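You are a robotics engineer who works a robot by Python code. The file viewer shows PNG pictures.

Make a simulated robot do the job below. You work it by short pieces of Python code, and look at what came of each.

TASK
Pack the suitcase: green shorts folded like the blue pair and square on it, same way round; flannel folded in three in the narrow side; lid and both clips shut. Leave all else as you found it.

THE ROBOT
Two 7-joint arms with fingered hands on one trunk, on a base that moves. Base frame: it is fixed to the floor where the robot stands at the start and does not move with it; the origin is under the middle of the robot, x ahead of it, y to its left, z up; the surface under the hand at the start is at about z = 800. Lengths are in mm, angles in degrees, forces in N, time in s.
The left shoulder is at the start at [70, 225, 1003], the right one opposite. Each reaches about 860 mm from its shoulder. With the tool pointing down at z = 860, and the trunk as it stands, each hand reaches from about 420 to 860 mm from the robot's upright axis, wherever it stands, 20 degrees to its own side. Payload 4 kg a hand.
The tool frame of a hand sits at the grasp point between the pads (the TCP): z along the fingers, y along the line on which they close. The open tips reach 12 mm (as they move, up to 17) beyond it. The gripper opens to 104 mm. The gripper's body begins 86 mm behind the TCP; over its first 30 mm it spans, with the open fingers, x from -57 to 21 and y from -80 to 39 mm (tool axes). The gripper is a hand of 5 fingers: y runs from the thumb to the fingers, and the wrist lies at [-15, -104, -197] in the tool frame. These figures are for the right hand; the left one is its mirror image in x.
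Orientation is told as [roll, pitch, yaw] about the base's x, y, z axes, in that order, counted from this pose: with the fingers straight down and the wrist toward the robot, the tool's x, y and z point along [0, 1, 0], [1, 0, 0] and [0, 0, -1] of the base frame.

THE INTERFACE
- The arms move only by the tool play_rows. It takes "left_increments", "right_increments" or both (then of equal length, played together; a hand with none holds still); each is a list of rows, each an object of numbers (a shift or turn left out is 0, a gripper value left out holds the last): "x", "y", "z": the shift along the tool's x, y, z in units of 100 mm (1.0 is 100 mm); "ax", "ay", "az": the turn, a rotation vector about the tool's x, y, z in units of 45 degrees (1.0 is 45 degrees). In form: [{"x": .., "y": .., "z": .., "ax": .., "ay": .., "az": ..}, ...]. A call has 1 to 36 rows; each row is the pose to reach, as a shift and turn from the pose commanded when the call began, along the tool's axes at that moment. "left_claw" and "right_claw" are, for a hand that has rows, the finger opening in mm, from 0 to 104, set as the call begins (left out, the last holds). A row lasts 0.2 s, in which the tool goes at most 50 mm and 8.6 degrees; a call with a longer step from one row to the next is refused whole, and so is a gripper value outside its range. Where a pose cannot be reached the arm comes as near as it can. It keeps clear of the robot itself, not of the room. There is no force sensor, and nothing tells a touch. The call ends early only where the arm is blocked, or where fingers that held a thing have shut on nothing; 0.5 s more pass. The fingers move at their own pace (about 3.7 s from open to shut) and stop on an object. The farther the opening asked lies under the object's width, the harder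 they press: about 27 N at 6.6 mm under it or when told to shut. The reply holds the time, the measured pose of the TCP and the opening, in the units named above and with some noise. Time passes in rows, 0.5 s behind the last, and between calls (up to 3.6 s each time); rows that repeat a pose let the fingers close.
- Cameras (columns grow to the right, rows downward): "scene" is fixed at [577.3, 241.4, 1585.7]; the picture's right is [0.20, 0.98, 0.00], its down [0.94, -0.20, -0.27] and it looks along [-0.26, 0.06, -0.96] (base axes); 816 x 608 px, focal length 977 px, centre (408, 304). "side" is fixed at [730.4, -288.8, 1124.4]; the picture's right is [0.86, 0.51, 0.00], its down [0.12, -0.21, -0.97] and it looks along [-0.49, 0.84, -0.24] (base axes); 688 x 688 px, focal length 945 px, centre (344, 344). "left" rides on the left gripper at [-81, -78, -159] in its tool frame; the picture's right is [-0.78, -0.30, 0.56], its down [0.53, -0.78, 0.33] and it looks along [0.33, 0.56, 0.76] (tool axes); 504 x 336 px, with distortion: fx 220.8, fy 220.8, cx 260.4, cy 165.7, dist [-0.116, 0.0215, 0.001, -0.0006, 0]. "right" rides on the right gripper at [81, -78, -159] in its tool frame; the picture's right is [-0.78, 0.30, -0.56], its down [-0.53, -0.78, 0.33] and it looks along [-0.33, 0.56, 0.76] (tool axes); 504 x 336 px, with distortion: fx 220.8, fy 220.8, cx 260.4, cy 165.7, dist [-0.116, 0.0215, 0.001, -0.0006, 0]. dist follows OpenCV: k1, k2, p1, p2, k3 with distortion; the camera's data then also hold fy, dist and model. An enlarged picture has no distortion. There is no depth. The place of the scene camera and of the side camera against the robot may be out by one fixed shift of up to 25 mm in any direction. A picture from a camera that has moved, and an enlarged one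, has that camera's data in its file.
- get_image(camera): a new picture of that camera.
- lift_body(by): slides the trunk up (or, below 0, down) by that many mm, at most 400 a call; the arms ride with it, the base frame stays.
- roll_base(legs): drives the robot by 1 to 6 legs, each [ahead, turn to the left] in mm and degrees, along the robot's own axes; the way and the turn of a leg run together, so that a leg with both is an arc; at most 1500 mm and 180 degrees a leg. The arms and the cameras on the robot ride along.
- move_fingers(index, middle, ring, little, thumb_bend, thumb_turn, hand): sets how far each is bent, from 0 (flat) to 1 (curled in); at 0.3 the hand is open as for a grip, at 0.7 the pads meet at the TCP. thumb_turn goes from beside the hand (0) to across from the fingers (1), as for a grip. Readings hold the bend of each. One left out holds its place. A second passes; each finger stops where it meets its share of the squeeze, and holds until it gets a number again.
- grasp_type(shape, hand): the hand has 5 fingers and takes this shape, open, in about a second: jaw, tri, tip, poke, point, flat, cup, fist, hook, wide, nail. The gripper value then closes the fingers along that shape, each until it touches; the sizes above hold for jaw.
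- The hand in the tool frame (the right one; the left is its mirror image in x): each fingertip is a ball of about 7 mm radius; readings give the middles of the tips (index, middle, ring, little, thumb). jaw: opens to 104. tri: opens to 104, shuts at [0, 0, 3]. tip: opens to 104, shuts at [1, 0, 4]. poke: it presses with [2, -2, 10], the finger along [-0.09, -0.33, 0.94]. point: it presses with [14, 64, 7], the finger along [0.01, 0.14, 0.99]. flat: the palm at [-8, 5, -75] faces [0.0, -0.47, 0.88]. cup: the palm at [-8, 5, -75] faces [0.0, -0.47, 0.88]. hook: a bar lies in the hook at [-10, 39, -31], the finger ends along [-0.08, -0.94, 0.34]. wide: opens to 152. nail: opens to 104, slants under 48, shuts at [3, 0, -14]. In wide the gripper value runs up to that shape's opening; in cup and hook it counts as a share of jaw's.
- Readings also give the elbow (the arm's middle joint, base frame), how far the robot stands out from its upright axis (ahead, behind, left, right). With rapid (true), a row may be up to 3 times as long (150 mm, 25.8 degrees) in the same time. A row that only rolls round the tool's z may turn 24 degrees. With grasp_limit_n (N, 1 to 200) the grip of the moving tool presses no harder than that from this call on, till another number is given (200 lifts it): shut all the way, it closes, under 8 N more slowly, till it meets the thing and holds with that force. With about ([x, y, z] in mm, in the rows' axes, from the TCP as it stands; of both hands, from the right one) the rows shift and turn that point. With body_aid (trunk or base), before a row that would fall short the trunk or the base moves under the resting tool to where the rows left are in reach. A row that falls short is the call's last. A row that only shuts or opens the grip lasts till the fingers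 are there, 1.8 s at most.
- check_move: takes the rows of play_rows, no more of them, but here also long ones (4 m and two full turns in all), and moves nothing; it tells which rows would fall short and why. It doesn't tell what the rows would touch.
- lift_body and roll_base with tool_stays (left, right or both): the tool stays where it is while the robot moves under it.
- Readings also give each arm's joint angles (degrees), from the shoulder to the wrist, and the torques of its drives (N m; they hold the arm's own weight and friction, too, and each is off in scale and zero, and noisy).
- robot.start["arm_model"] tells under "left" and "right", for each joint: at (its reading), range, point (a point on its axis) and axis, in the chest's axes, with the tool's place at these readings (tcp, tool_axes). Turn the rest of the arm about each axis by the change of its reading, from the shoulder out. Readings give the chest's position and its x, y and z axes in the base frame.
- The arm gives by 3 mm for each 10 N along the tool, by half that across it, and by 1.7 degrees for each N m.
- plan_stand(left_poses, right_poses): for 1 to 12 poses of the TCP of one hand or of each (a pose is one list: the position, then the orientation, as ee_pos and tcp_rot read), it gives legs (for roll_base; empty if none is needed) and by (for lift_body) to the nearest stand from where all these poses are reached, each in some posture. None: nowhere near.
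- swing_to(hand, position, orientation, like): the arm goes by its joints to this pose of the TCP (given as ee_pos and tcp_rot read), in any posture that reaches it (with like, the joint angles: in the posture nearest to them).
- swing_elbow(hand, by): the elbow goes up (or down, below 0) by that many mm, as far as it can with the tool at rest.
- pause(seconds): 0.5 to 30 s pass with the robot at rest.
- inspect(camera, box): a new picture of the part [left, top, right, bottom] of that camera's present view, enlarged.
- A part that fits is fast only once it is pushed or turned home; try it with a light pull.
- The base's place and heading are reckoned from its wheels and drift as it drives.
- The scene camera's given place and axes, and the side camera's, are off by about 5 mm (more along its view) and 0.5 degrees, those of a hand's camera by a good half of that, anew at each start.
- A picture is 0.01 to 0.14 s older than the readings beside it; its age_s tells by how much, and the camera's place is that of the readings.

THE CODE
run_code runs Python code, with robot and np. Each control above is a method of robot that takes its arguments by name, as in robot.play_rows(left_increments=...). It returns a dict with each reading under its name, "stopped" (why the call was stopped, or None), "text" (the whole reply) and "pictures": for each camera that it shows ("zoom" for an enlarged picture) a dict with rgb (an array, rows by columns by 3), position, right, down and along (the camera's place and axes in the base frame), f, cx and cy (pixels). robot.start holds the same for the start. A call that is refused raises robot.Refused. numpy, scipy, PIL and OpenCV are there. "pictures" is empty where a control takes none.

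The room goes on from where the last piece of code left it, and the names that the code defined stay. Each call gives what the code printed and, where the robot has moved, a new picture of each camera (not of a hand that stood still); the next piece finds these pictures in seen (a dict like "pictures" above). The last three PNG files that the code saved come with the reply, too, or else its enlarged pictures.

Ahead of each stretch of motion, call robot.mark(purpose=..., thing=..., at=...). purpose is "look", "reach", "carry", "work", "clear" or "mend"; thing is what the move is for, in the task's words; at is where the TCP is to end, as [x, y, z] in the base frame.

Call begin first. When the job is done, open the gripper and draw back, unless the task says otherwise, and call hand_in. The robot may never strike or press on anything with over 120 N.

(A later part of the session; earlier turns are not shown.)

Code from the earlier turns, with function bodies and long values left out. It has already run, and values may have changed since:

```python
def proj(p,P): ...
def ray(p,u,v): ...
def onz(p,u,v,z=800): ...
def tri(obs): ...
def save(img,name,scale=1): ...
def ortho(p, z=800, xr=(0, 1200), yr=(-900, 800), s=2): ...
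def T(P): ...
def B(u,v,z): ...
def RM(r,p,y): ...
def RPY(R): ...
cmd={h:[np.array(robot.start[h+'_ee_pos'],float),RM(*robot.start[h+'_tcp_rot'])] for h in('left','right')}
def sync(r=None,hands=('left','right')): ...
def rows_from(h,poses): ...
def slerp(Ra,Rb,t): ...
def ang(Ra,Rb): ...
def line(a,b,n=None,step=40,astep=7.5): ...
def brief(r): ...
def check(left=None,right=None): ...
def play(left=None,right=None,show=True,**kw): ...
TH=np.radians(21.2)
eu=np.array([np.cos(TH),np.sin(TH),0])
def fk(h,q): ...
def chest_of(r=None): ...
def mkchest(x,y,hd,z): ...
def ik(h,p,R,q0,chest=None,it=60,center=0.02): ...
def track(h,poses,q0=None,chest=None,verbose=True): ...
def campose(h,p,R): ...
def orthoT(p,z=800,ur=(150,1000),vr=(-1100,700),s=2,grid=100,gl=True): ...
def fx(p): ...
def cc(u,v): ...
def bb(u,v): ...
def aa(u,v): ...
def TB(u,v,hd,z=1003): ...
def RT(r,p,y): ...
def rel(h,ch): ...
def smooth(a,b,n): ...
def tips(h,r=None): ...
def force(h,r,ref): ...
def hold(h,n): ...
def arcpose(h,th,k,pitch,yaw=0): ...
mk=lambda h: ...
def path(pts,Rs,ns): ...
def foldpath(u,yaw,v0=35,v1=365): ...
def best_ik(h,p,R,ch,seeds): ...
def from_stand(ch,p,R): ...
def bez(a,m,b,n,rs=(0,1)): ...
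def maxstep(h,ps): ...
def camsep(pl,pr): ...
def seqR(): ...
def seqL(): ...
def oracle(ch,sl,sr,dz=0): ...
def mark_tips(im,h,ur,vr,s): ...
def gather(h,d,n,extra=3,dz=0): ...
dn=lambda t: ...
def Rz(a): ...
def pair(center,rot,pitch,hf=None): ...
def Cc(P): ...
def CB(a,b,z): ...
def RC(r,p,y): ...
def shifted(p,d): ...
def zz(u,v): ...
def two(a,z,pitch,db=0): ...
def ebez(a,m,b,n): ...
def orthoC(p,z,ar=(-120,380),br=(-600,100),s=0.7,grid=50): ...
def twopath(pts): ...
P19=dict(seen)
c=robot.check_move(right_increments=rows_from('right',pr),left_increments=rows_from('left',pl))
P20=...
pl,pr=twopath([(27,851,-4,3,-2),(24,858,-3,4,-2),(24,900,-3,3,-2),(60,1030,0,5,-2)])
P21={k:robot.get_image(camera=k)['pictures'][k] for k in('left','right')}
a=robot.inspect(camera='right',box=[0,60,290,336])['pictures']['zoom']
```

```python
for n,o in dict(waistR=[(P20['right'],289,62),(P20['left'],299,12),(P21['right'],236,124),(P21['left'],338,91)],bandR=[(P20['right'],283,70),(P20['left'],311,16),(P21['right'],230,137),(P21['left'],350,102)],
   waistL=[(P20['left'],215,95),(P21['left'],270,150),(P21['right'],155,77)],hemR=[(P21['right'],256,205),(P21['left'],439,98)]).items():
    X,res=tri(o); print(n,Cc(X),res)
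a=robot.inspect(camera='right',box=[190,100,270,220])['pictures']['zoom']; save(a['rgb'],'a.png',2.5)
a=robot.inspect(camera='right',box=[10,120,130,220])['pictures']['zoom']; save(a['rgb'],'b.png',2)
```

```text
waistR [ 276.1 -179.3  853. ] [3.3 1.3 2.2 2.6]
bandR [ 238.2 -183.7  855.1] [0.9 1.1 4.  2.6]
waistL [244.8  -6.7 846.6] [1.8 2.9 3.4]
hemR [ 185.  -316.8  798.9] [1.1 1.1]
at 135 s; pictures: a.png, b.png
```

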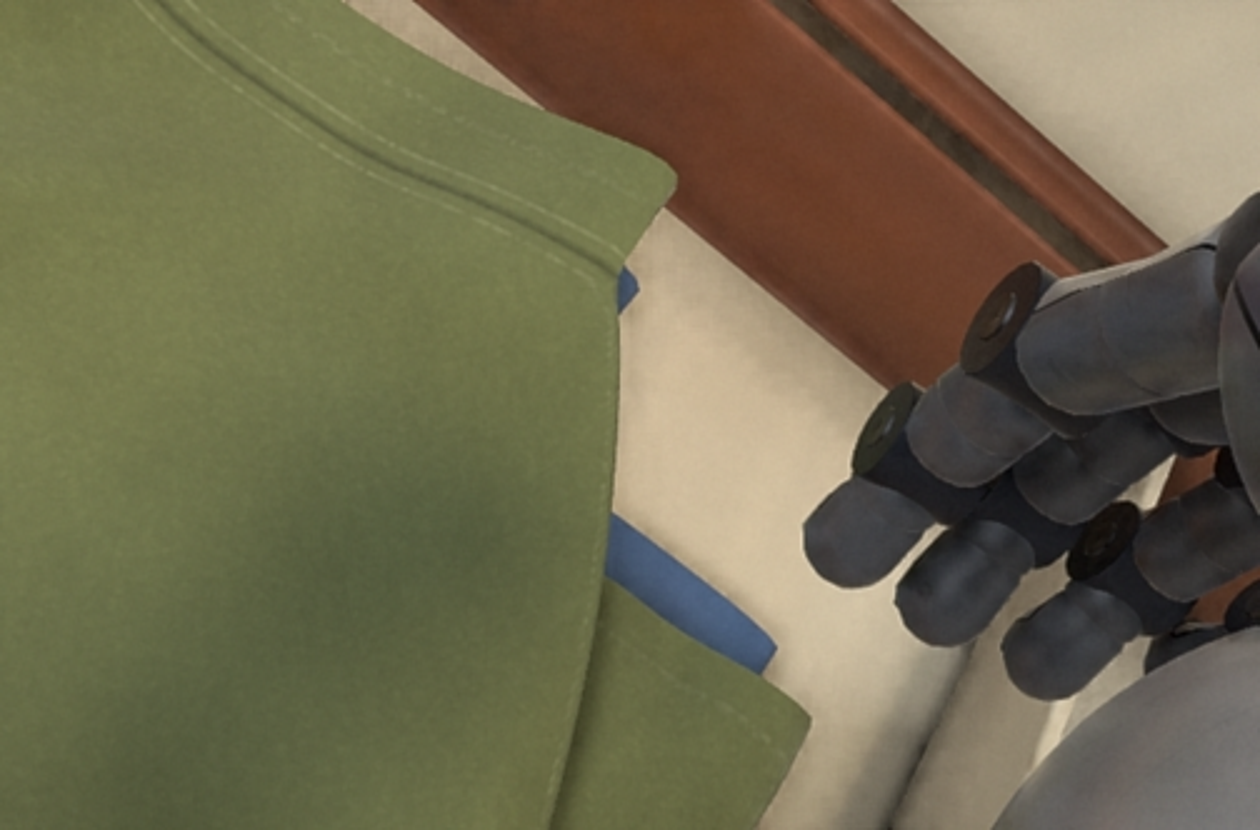

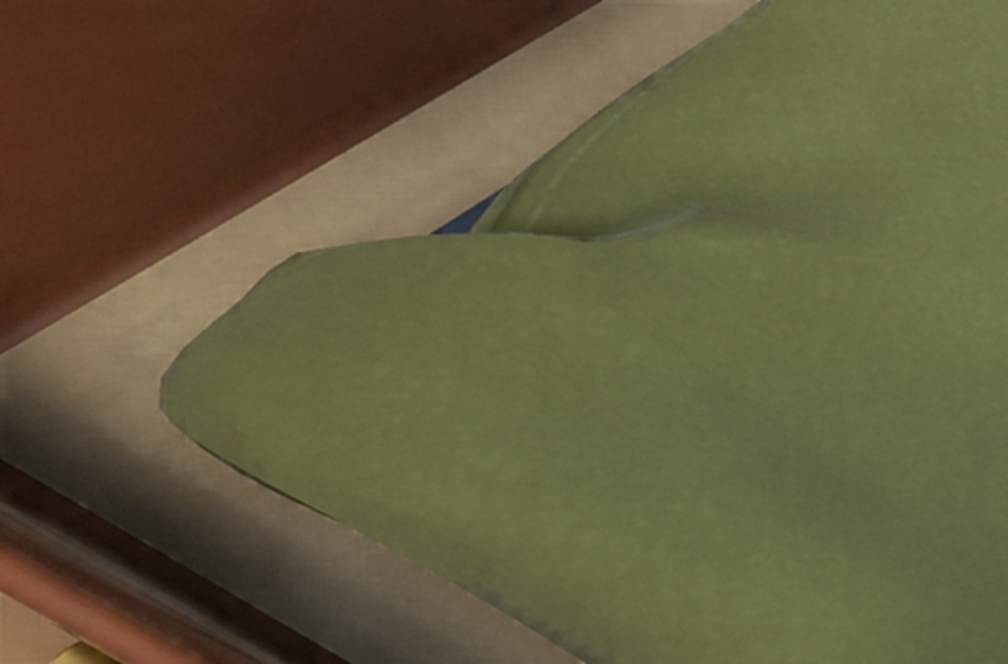

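```python
robot.mark(purpose='reach',thing='flannel',at=B(505,-320,812).tolist())
r=robot.roll_base(legs=[[-205,29]]); sync(r); brief(r); print(T(r['chest position']))
```

```text
t 137.8 stopped None base [22.0, -472.2, 38.2] chest [26.3, -473.4, 1325.4]
  left [405.4, -83.6, 1029.4] T [ 347.7 -224.5 1029.4] [-2.4, 0.2, 46.3] w 44.7 q [76.9, 31.3, -92.5, 109.3, 39.3, -82.2, 92.0] elb [70.0, 44.0, 1258.0]
  right [547.1, -227.7, 1030.8] T [ 427.7 -410.1 1030.8] [4.9, 0.1, 53.3] w 47.6 q [65.9, 45.1, -77.0, 107.0, -132.3, 62.3, -127.5] elb [534.0, -640.0, 1229.0]
[-146.7 -450.9 1325.4]
at 138 s; pictures: scene, right, left, side
```

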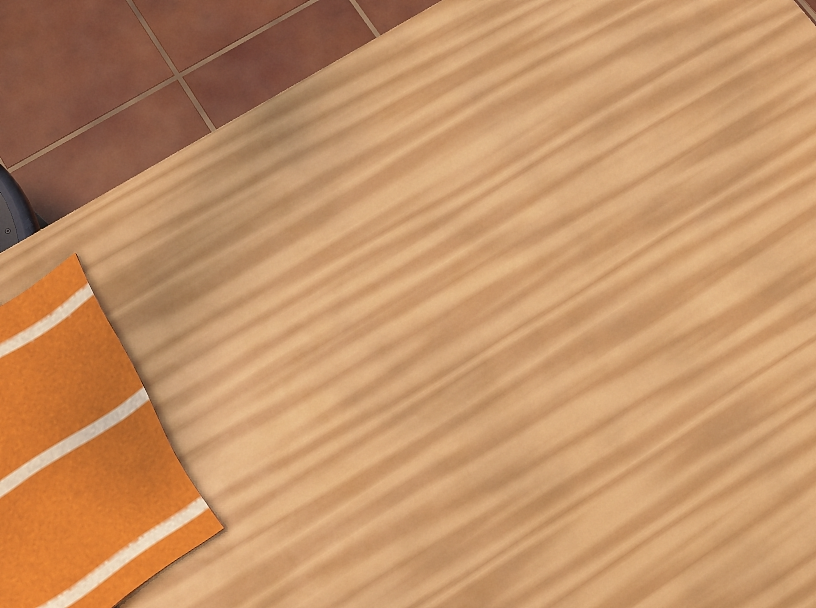

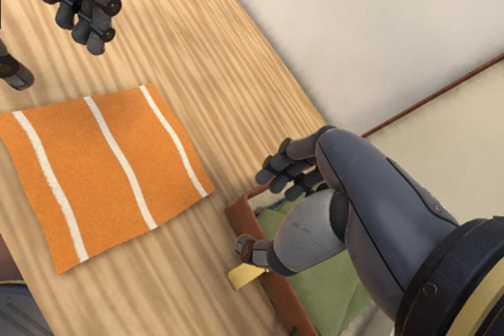

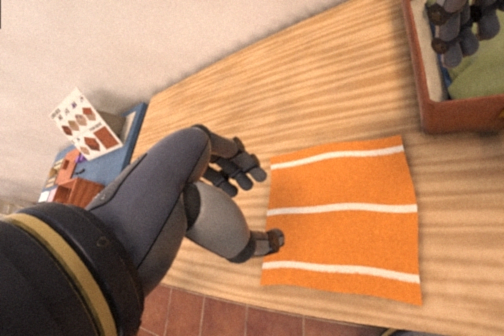

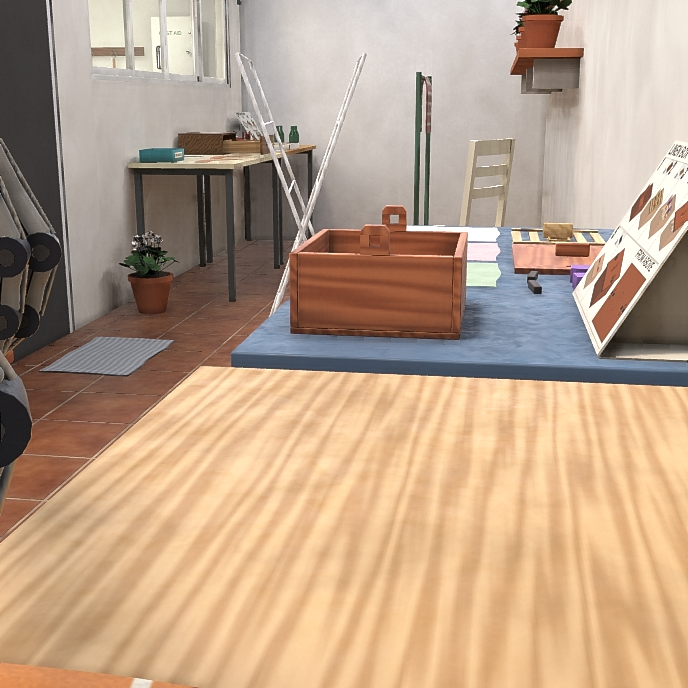

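```python
P22=dict(seen)
save(orthoT(P22['right'],803,(180,620),(-520,-20),0.55,50),'a.png'); save(orthoT(P22['left'],803,(180,620),(-520,-20),0.55,50),'b.png')
print('case corner',T(onz(P22['right'],225,208,900)),T(onz(P22['left'],424,105,900)))
```

```text
case corner [ 461.  -397.7  900. ] [ 498.9 -382.9  900. ]
at 138 s; pictures: a.png, b.png
```

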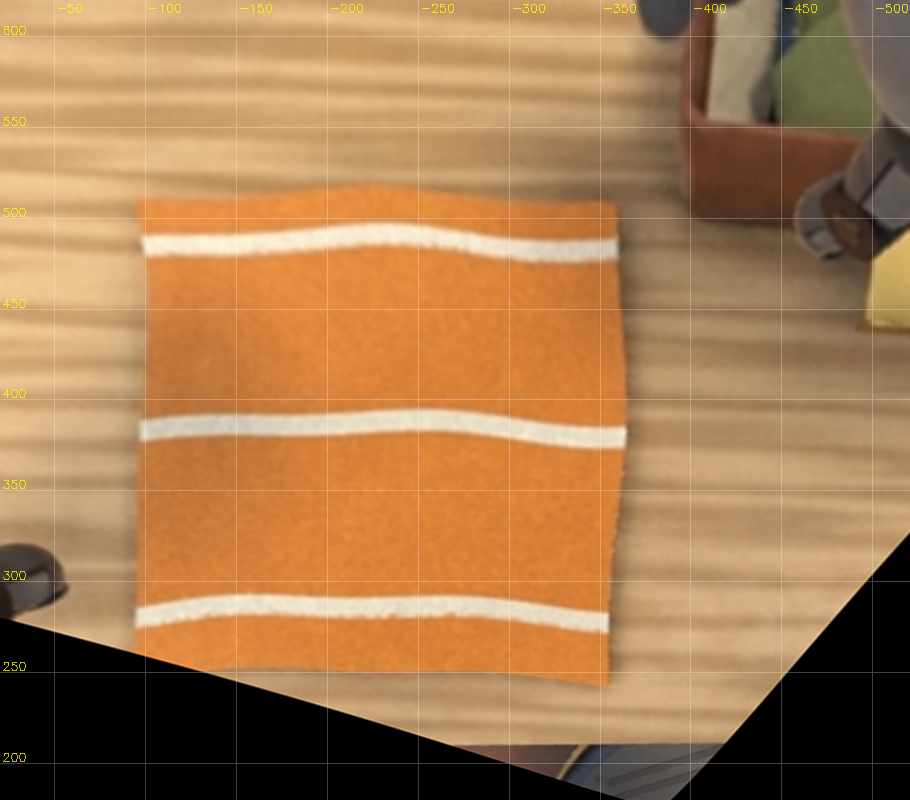

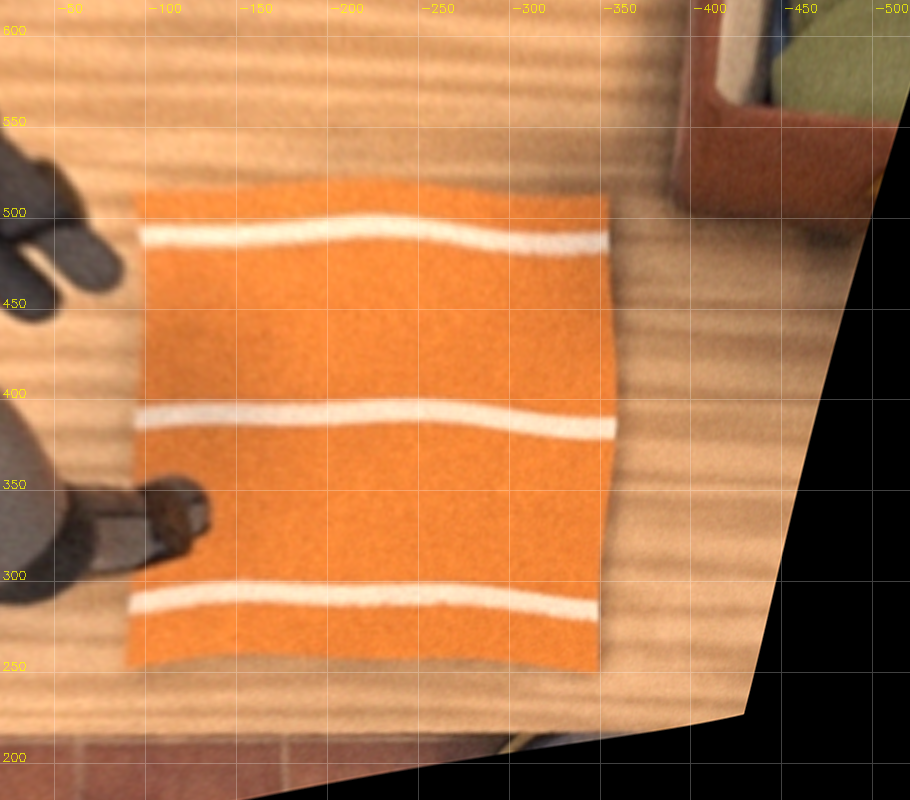

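```python
RRf=RT(0,2,6); RLf=RT(-4,2,-4)
tr=(B(493,-320,1010),RRf); tl=(B(495,-116,1010),RLf)
pr=smooth(cmd['right'],tr,7); pl=smooth(cmd['left'],tl,7)
print(camsep(pl,pr),maxstep('right',pr),maxstep('left',pl))
dz=165
fut=lambda t,du,z:(t[0]+du*eu+np.array([0,0,z+dz-1010]),t[1])
c=robot.check_move(right_increments=rows_from('right',pr+[fut(tr,0,810),fut(tr,-130,830),fut(tr,-225,810)]),left_increments=rows_from('left',pl+[fut(tl,0,810),fut(tl,-130,830),fut(tl,-225,810)])); print(c['text'][:300])
if 'short' not in c['text']:
    r=play(left=pl,right=pr,left_claw=44,right_claw=44,show=False)
    r=robot.lift_body(by=-dz); sync(r); brief(r); print(tips('right'));print(tips('left'))
```

```text
64.4 (np.float64(20.1), np.float64(4.7)) (np.float64(32.7), np.float64(5.2))
every row is in reach
left fingertips at the last pose, as now bent (base frame): [[324.0, -8.0, 970.0], [319.0, 8.0, 969.0], [314.0, 25.0, 972.0], [313.0, 41.0, 983.0], [264.0, -20.0, 973.0]]
right fingertips at the last pose, as now bent (base frame): [[389.0, -182.0, 970.0], [398.0, -197.0, 970.0
t 142.6 stopped None base [22.0, -472.2, 38.2] chest [25.5, -473.7, 1160.7]
  left [503.3, 70.8, 846.2] T [ 494.8 -116.   846.2] [-4.1, 1.7, 17.2] w 44.1 q [78.0, 26.3, -89.4, 60.6, 76.1, -45.6, 18.5] elb [97.0, 32.0, 1098.0]
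  right [575.1, -119.9, 846.4] T [ 492.8 -319.8  846.4] [0.1, 1.9, 27.2] w 43.2 q [69.4, 18.3, -78.5, 78.1, -143.2, 78.1, -107.9] elb [508.0, -489.0, 1052.0]
[[ 521.4 -311.   841.7]
 [ 523.6 -328.4  840.9]
 [ 525.2 -344.1  844.5]
 [ 529.  -359.4  857.4]
 [ 463.5 -322.7  844.8]]
[[ 523.2 -125.2  841. ]
 [ 524.1 -107.9  840.6]
 [ 525.9  -90.   843.8]
 [ 530.5  -74.3  854.3]
 [ 465.4 -113.7  843.9]]
at 143 s; pictures: scene, right, left, side
```

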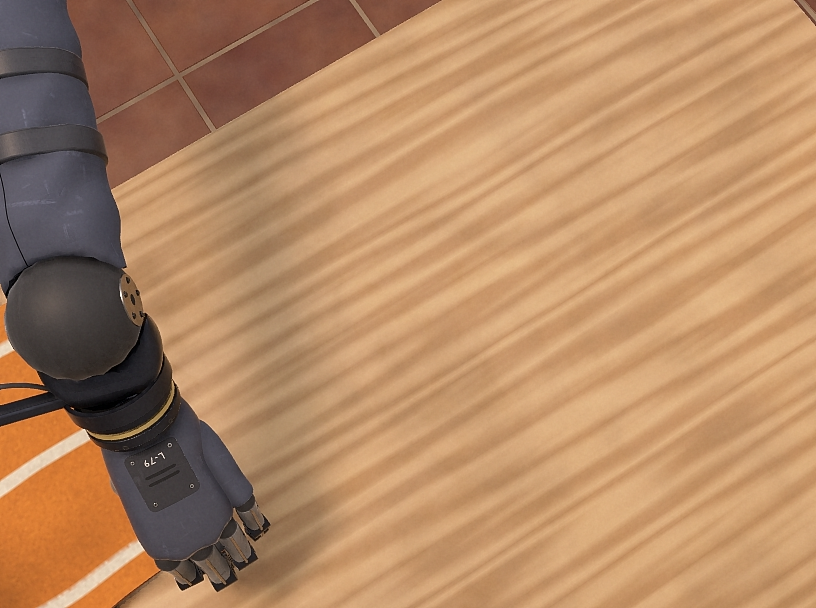

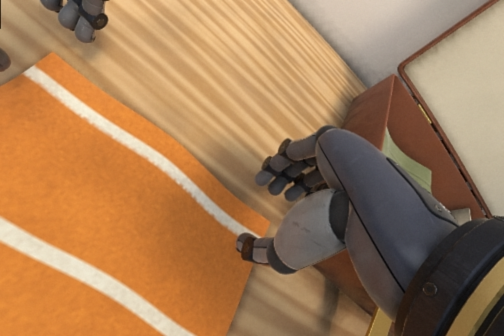

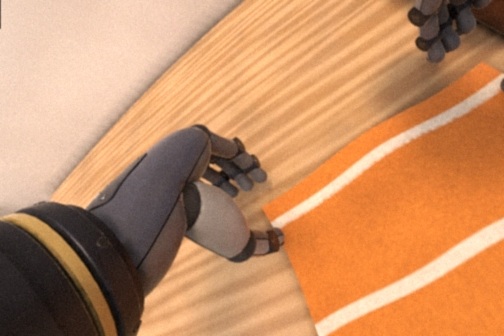

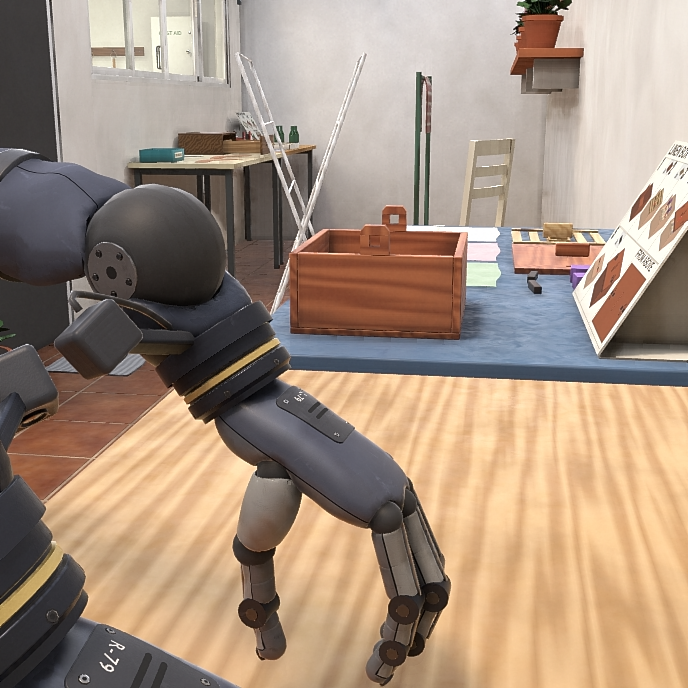

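```python
P23=dict(seen)
for nm,k in(('a.png','right'),('b.png','left')):
    im=orthoT(P23[k],803,(380,600),(-440,-40),0.45,50); mark_tips(im,'left',(380,600),(-440,-40),0.45); mark_tips(im,'right',(380,600),(-440,-40),0.45); save(im,nm)
```

```text
at 143 s; pictures: a.png, b.png
```

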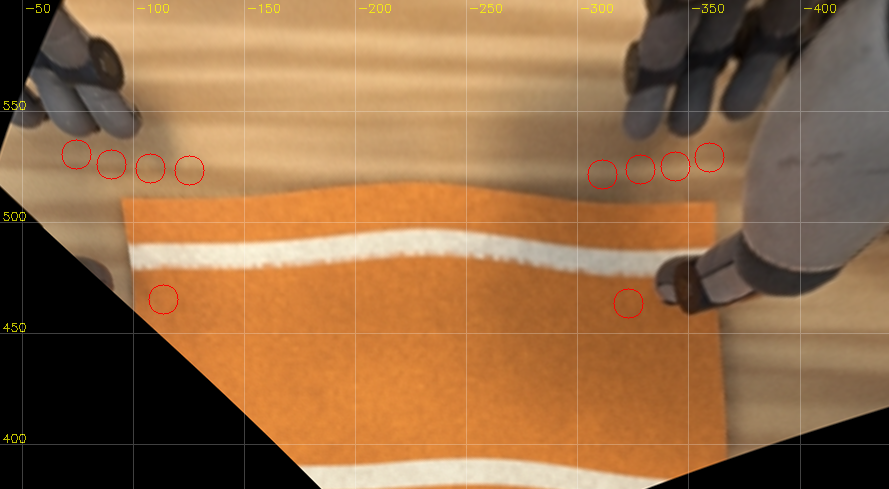

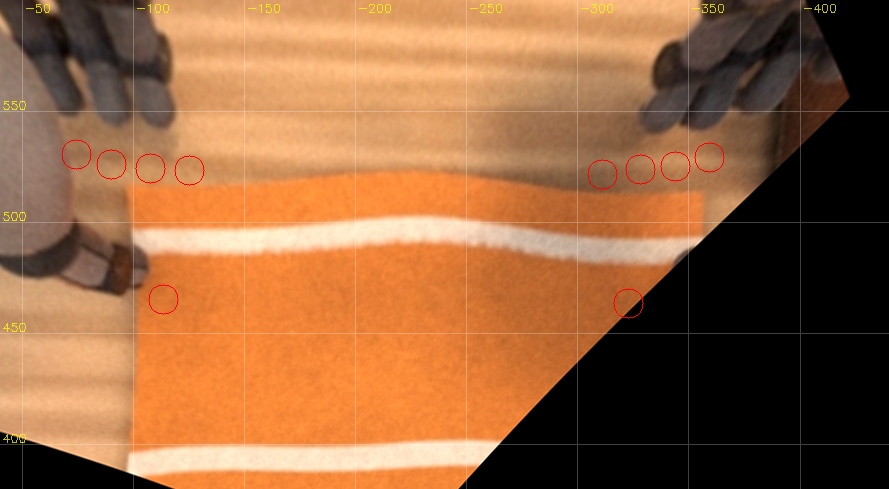

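```python
tr=(B(493,-320,811),RRf); tl=(B(496,-118.5,811),RLf)
r=play(left=smooth(cmd['left'],tl,3),right=smooth(cmd['right'],tr,3),show=False); print(tips('right')[:,2],tips('left')[:,2])
robot.mark(purpose='work',thing='flannel',at=B(385,-320,822).tolist())
r=play(left=gather('left',15,7,2),right=gather('right',15,7,2),left_claw=0,right_claw=0)
print(tips('right'));print(tips('left'))
a=robot.inspect(camera='right',box=[160,120,340,280]); b=robot.inspect(camera='left',box=[180,120,360,280])
```

```text
[807.2 806.4 810.  823.  811.2] [807.7 807.2 810.7 821.2 811.3]
t 146.0 stopped None base [22.0, -472.1, 38.2] chest [25.0, -474.2, 1160.7]
  left [491.7, 64.1, 813.5] T [ 481.6 -118.   813.5] [-3.9, 2.2, 17.3] w 0.0 q [74.7, 27.1, -89.7, 62.0, 73.0, -43.5, 20.5] elb [90.0, 31.0, 1081.0]
  right [561.6, -126.7, 813.1] T [ 477.8 -321.2  813.1] [-0.1, 2.0, 27.3] w 0.0 q [66.5, 18.5, -80.8, 79.0, -145.8, 76.5, -104.9] elb [504.0, -493.0, 1037.0]
  err left [ 0.7 -0.3  2.5] 0.2
  err right [-0.4  0.2  2.1] 0.1
[[ 481.5 -314.8  807.8]
 [ 483.9 -331.6  808. ]
 [ 480.4 -349.1  812.8]
 [ 484.  -364.3  825.2]
 [ 462.5 -321.7  809.5]]
[[ 487.5 -125.3  808. ]
 [ 484.9 -106.9  808. ]
 [ 485.2  -90.1  811.2]
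 [ 487.5  -74.9  822. ]
 [ 466.1 -117.3  810.4]]
at 146 s; pictures: scene, right, left, side, 163_zoom.png, 164_zoom.png
```

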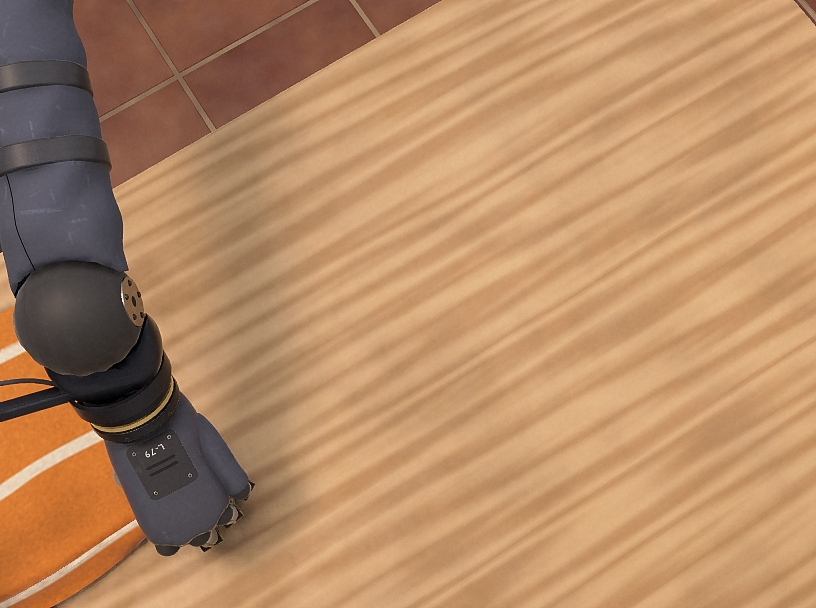

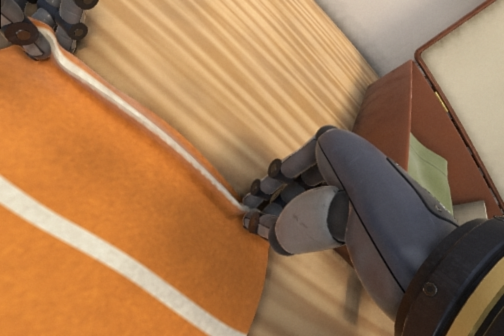

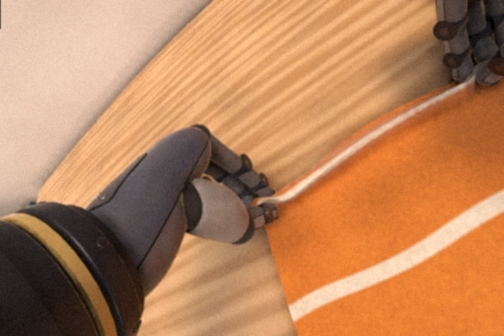

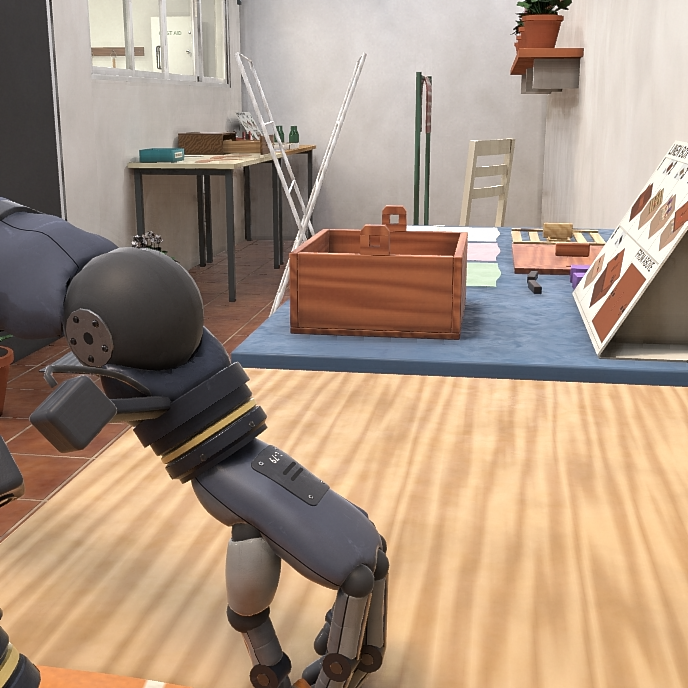

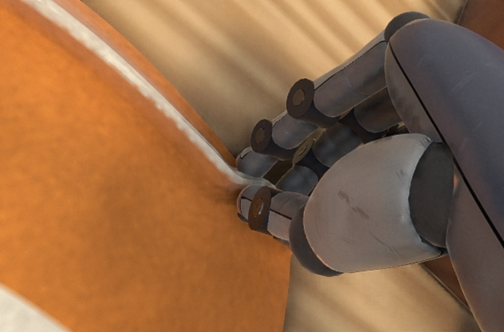

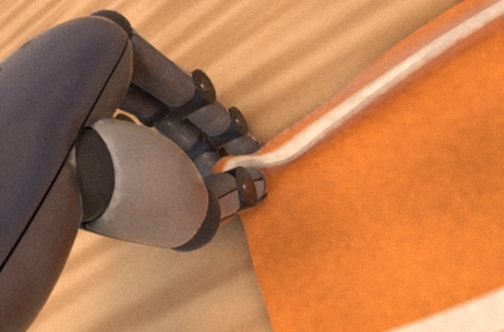

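```python
def fpath(pts):
    pl=[];pr=[]; a0=(tuple(cmd['left']),tuple(cmd['right']))
    for u,z,p,n in pts:
        t=((B(u+3,-118.5,z),RT(-4,p,-4)),(B(u,-320.5,z),RT(0,p,6))); pl+=line(a0[0],t[0],n=n); pr+=line(a0[1],t[1],n=n); a0=t
    return pl,pr
pl,pr=fpath([(470,826,1,1),(446,849,-3,2),(430,849,-6,1),(401,823,-10,3)])
r=play(left=pl,right=pr)
P24={k:robot.get_image(camera=k)['pictures'][k] for k in('left','right')}
save(orthoT(P24['right'],808,(220,520),(-420,-40),0.45,50),'a.png')
a=robot.inspect(camera='right',box=[0,0,300,300])
```

```text
t 148.9 stopped None base [22.0, -472.2, 38.2] chest [25.5, -473.8, 1160.5]
  left [418.8, 34.8, 821.8] T [ 403.  -119.   821.8] [-4.1, -9.6, 16.9] w 0.0 q [69.4, 46.0, -89.8, 93.7, 44.5, -36.1, 47.3] elb [-17.0, 63.0, 1075.0]
  right [489.2, -153.9, 823.1] T [ 400.4 -320.4  823.1] [-0.1, -9.8, 27.2] w 0.0 q [71.6, 20.7, -97.0, 100.8, -156.5, 86.3, -80.4] elb [515.0, -500.0, 1058.0]
  err left [-0.7 -0.8 -1.2] 0.5
  err right [-0.6 -0.1  0.1] 0.2
at 149 s; pictures: scene, right, left, side, a.png
```

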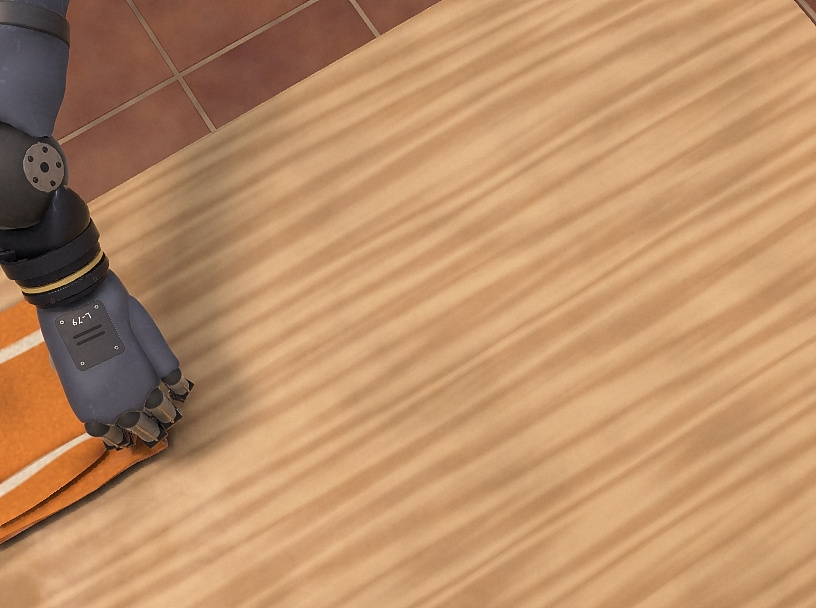

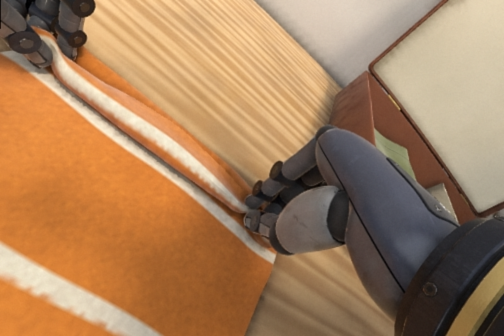

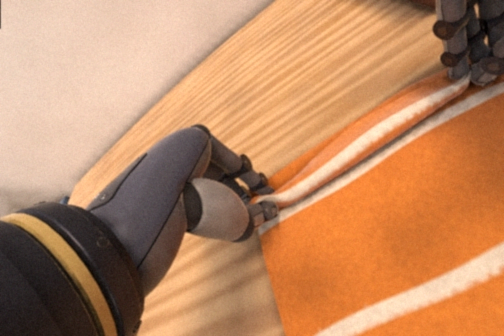

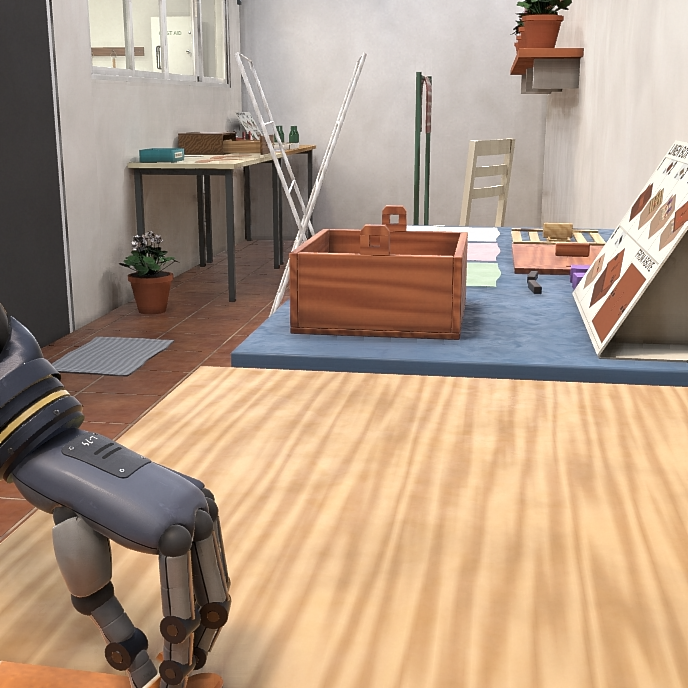

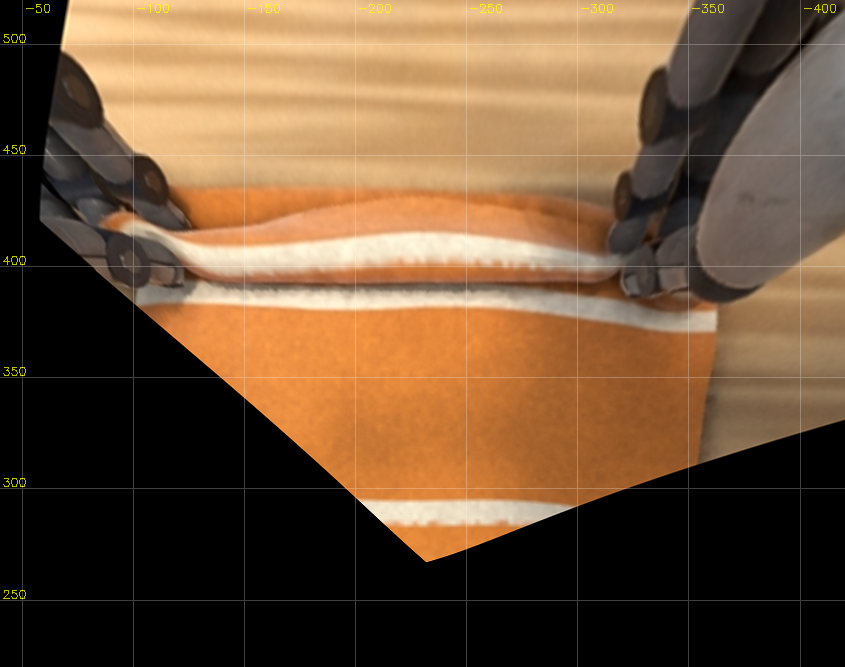

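```python
pl,pr=fpath([(400,820,-2,3),(398,819,2,3),(322,819,3,7),(290,845,2,2)])
robot.mark(purpose='work',thing='flannel',at=pr[-1][0].tolist())
r=play(left=pl,right=pr,left_claw=44,right_claw=44)
P25={k:robot.get_image(camera=k)['pictures'][k] for k in('left','right')}
for nm,k in(('a.png','right'),('b.png','left')):
    im=orthoT(P25[k],805,(200,500),(-440,-40),0.45,50); mark_tips(im,'left',(200,500),(-440,-40),0.45); mark_tips(im,'right',(200,500),(-440,-40),0.45); save(im,nm)
```

```text
t 152.9 stopped None base [22.0, -472.2, 38.2] chest [25.8, -473.4, 1160.6]
  left [316.0, -4.4, 844.2] T [ 293.  -118.4  844.2] [-3.8, 2.5, 17.4] w 44.1 q [75.1, 57.7, -93.2, 113.0, 54.0, -50.2, 47.5] elb [-77.0, 73.0, 1110.0]
  right [385.5, -193.9, 843.5] T [ 289.3 -320.2  843.5] [-0.2, 2.2, 27.0] w 43.8 q [74.2, 17.8, -96.1, 113.6, -141.3, 97.4, -72.7] elb [512.0, -482.0, 1071.0]
  err left [-0.   0.1 -0.8] 0.6
  err right [-0.8  0.  -1.5] 0.3
at 153 s; pictures: scene, right, left, side, a.png, b.png
```

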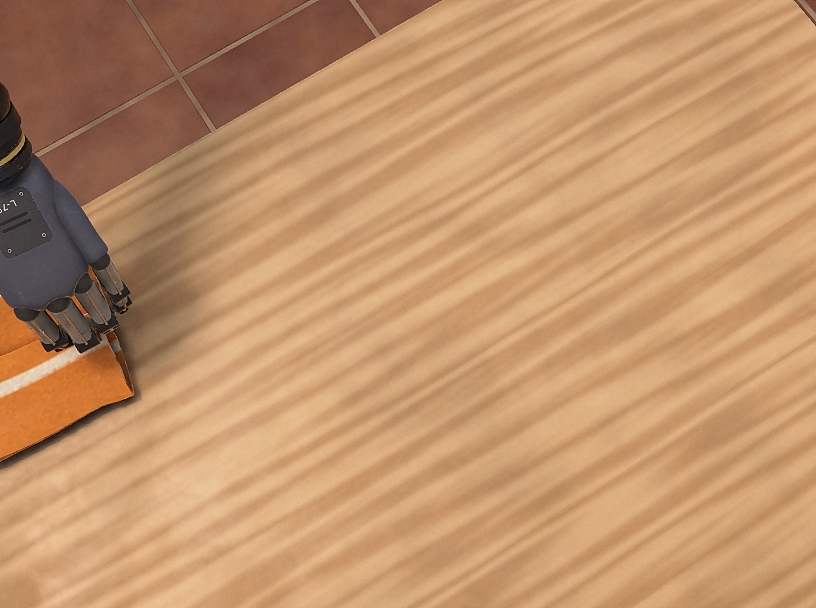

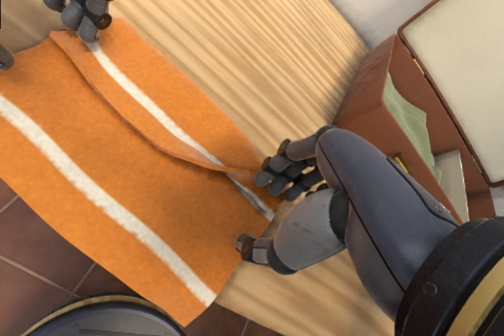

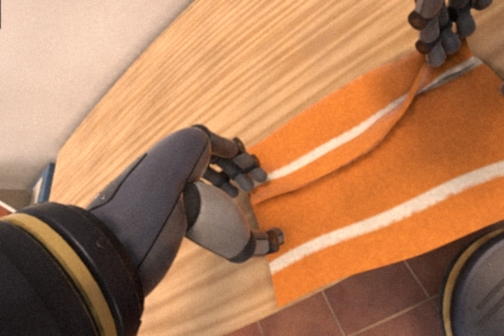

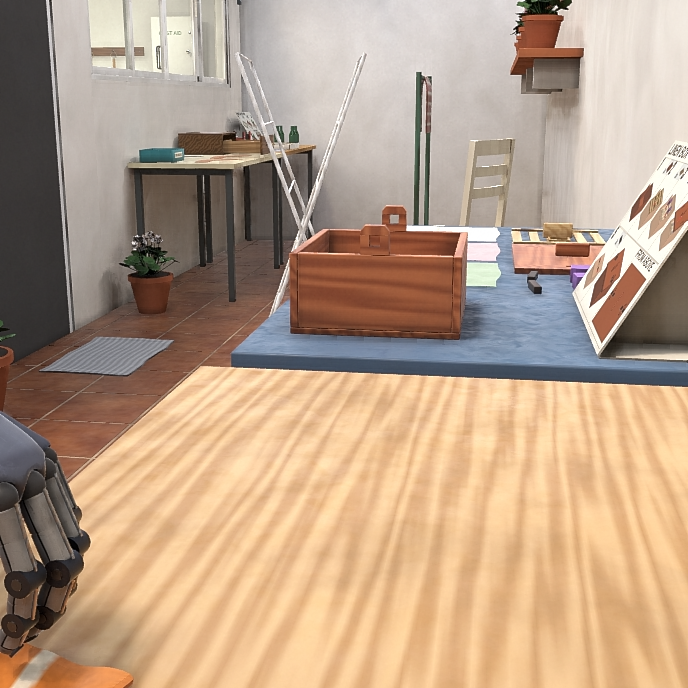

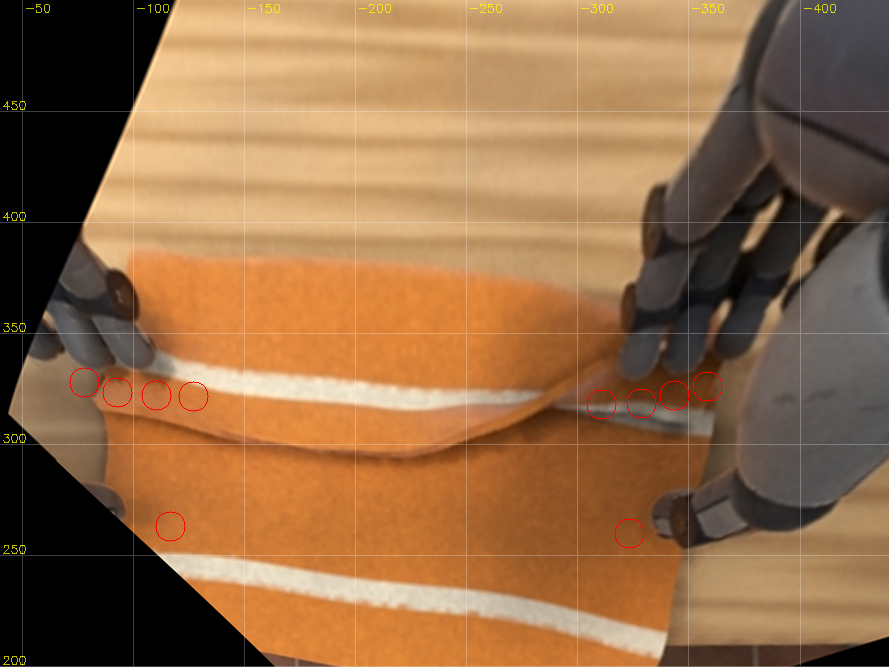

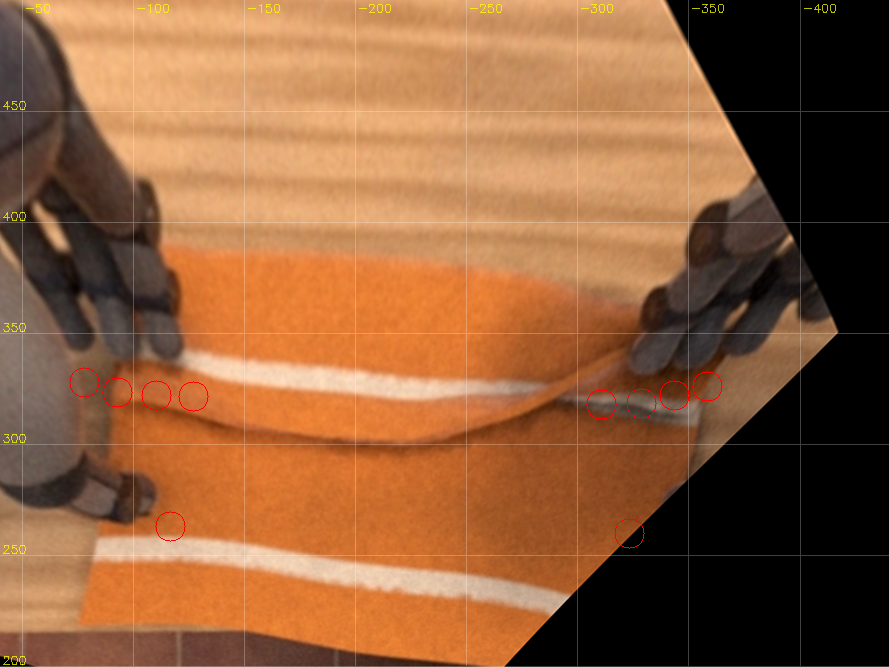

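```python
a=robot.inspect(camera='right',box=[170,120,330,260])['pictures']['zoom']; save(a['rgb'],'a.png',2.4)
b=robot.inspect(camera='left',box=[370,0,504,130])['pictures']['zoom']; save(b['rgb'],'b.png',2.6)
save(orthoT(P25['right'],805,(120,420),(-440,-40),0.45,50),'c.png')
```

```text
at 153 s; pictures: a.png, b.png, c.png
```

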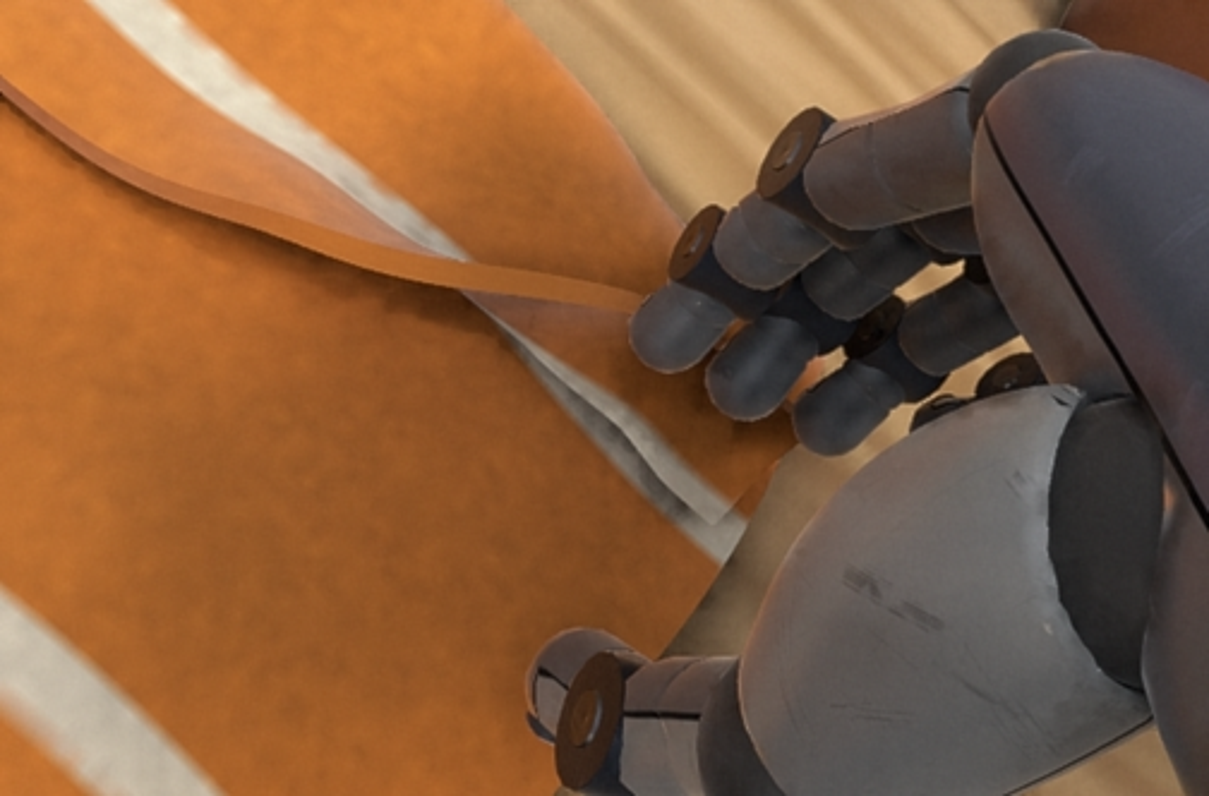

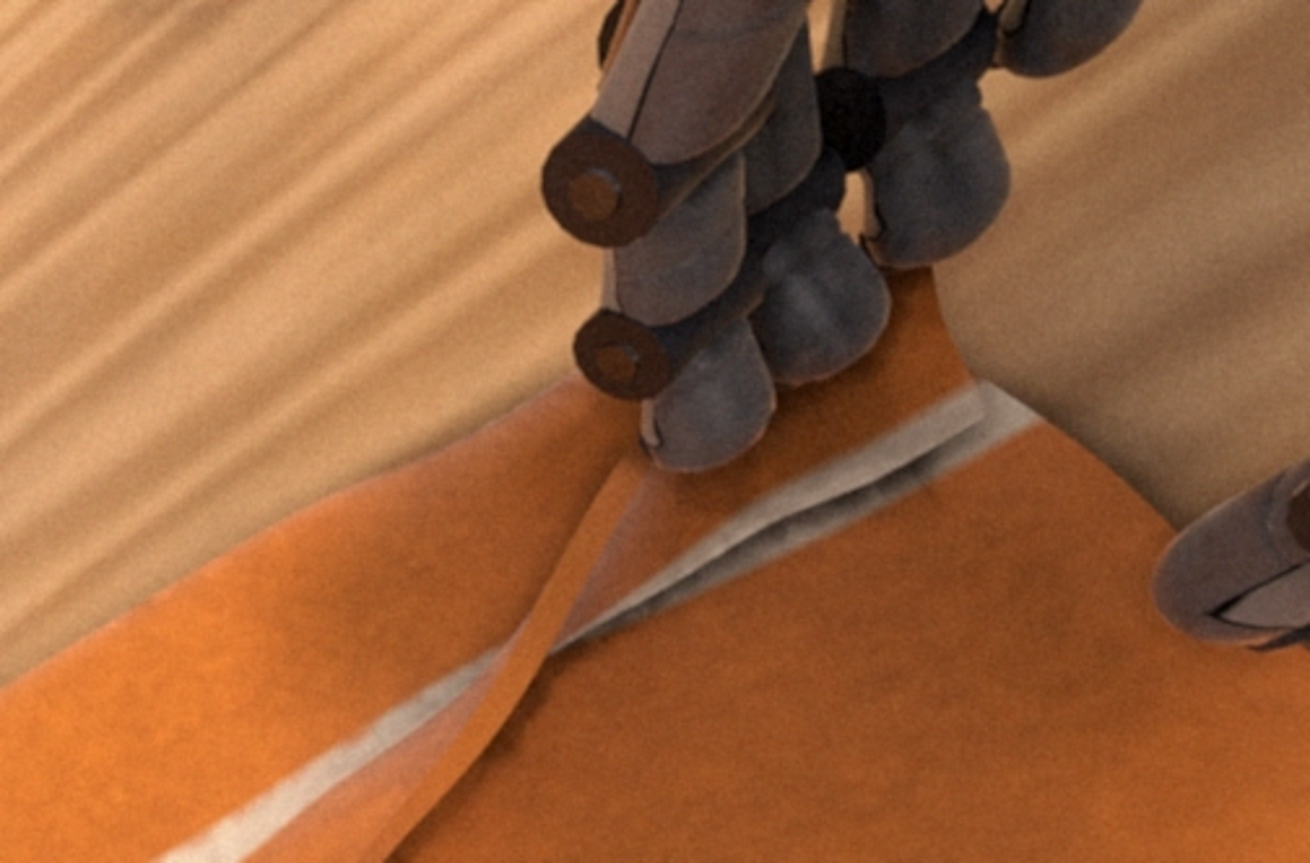

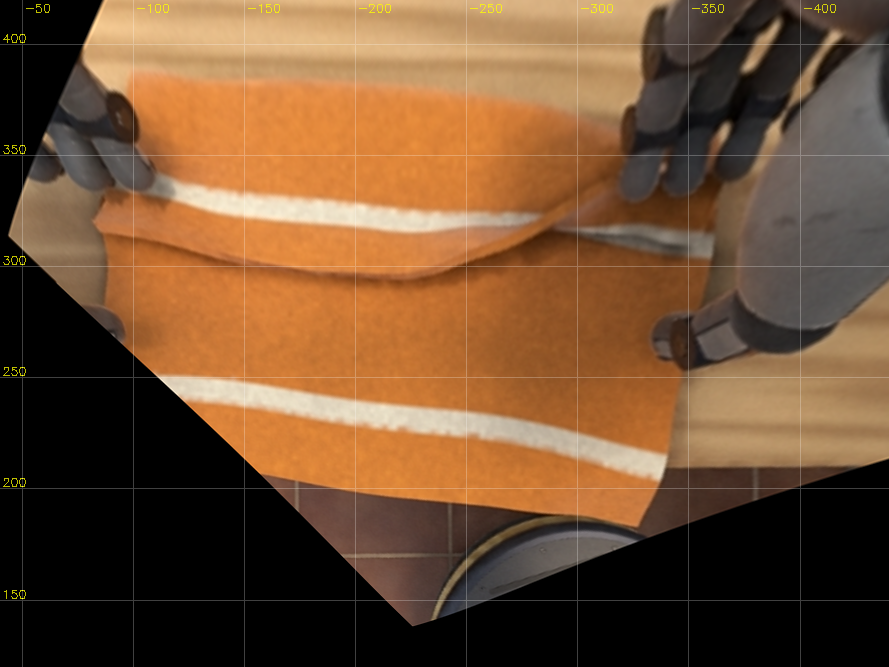

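```python
cc0,CC0=chest_of(); hd0=np.degrees(np.arctan2(CC0[1,0],CC0[0,0])-TH); print(T(cc0),hd0)
def sq(p,v,yaw,roll): return [(B(235,v,850),RT(roll,p,yaw)),(B(220,v,800),RT(roll,p,yaw)),(B(205,v,808),RT(roll,p,yaw)),(B(280,v,870),RT(roll,-10,yaw)),(B(345,v,825),RT(roll,8,yaw))]
for back in(0,80,150):
    for p in(-25,-35):
        u0,v0,_=T(cc0); ch=TB(u0-back*np.cos(np.radians(hd0)),v0-back*np.sin(np.radians(hd0)),hd0,1160)
        print(back,p,oracle(ch,sq(p,-108,-8,-4),sq(p,-312,2,2)))
```

```text
[-147.1 -450.7 1160.6] 16.964950255482904
0 -25 every row is in reach
0 -35 right hand would fall short: row 2, 3 (row 2: the arm would meet the robot's body; short by 41.0 mm and 0.0 
80 -25 every row is in reach
80 -35 every row is in reach
150 -25 every row is in reach
150 -35 every row is in reach
at 153 s; pictures: scene, side
```

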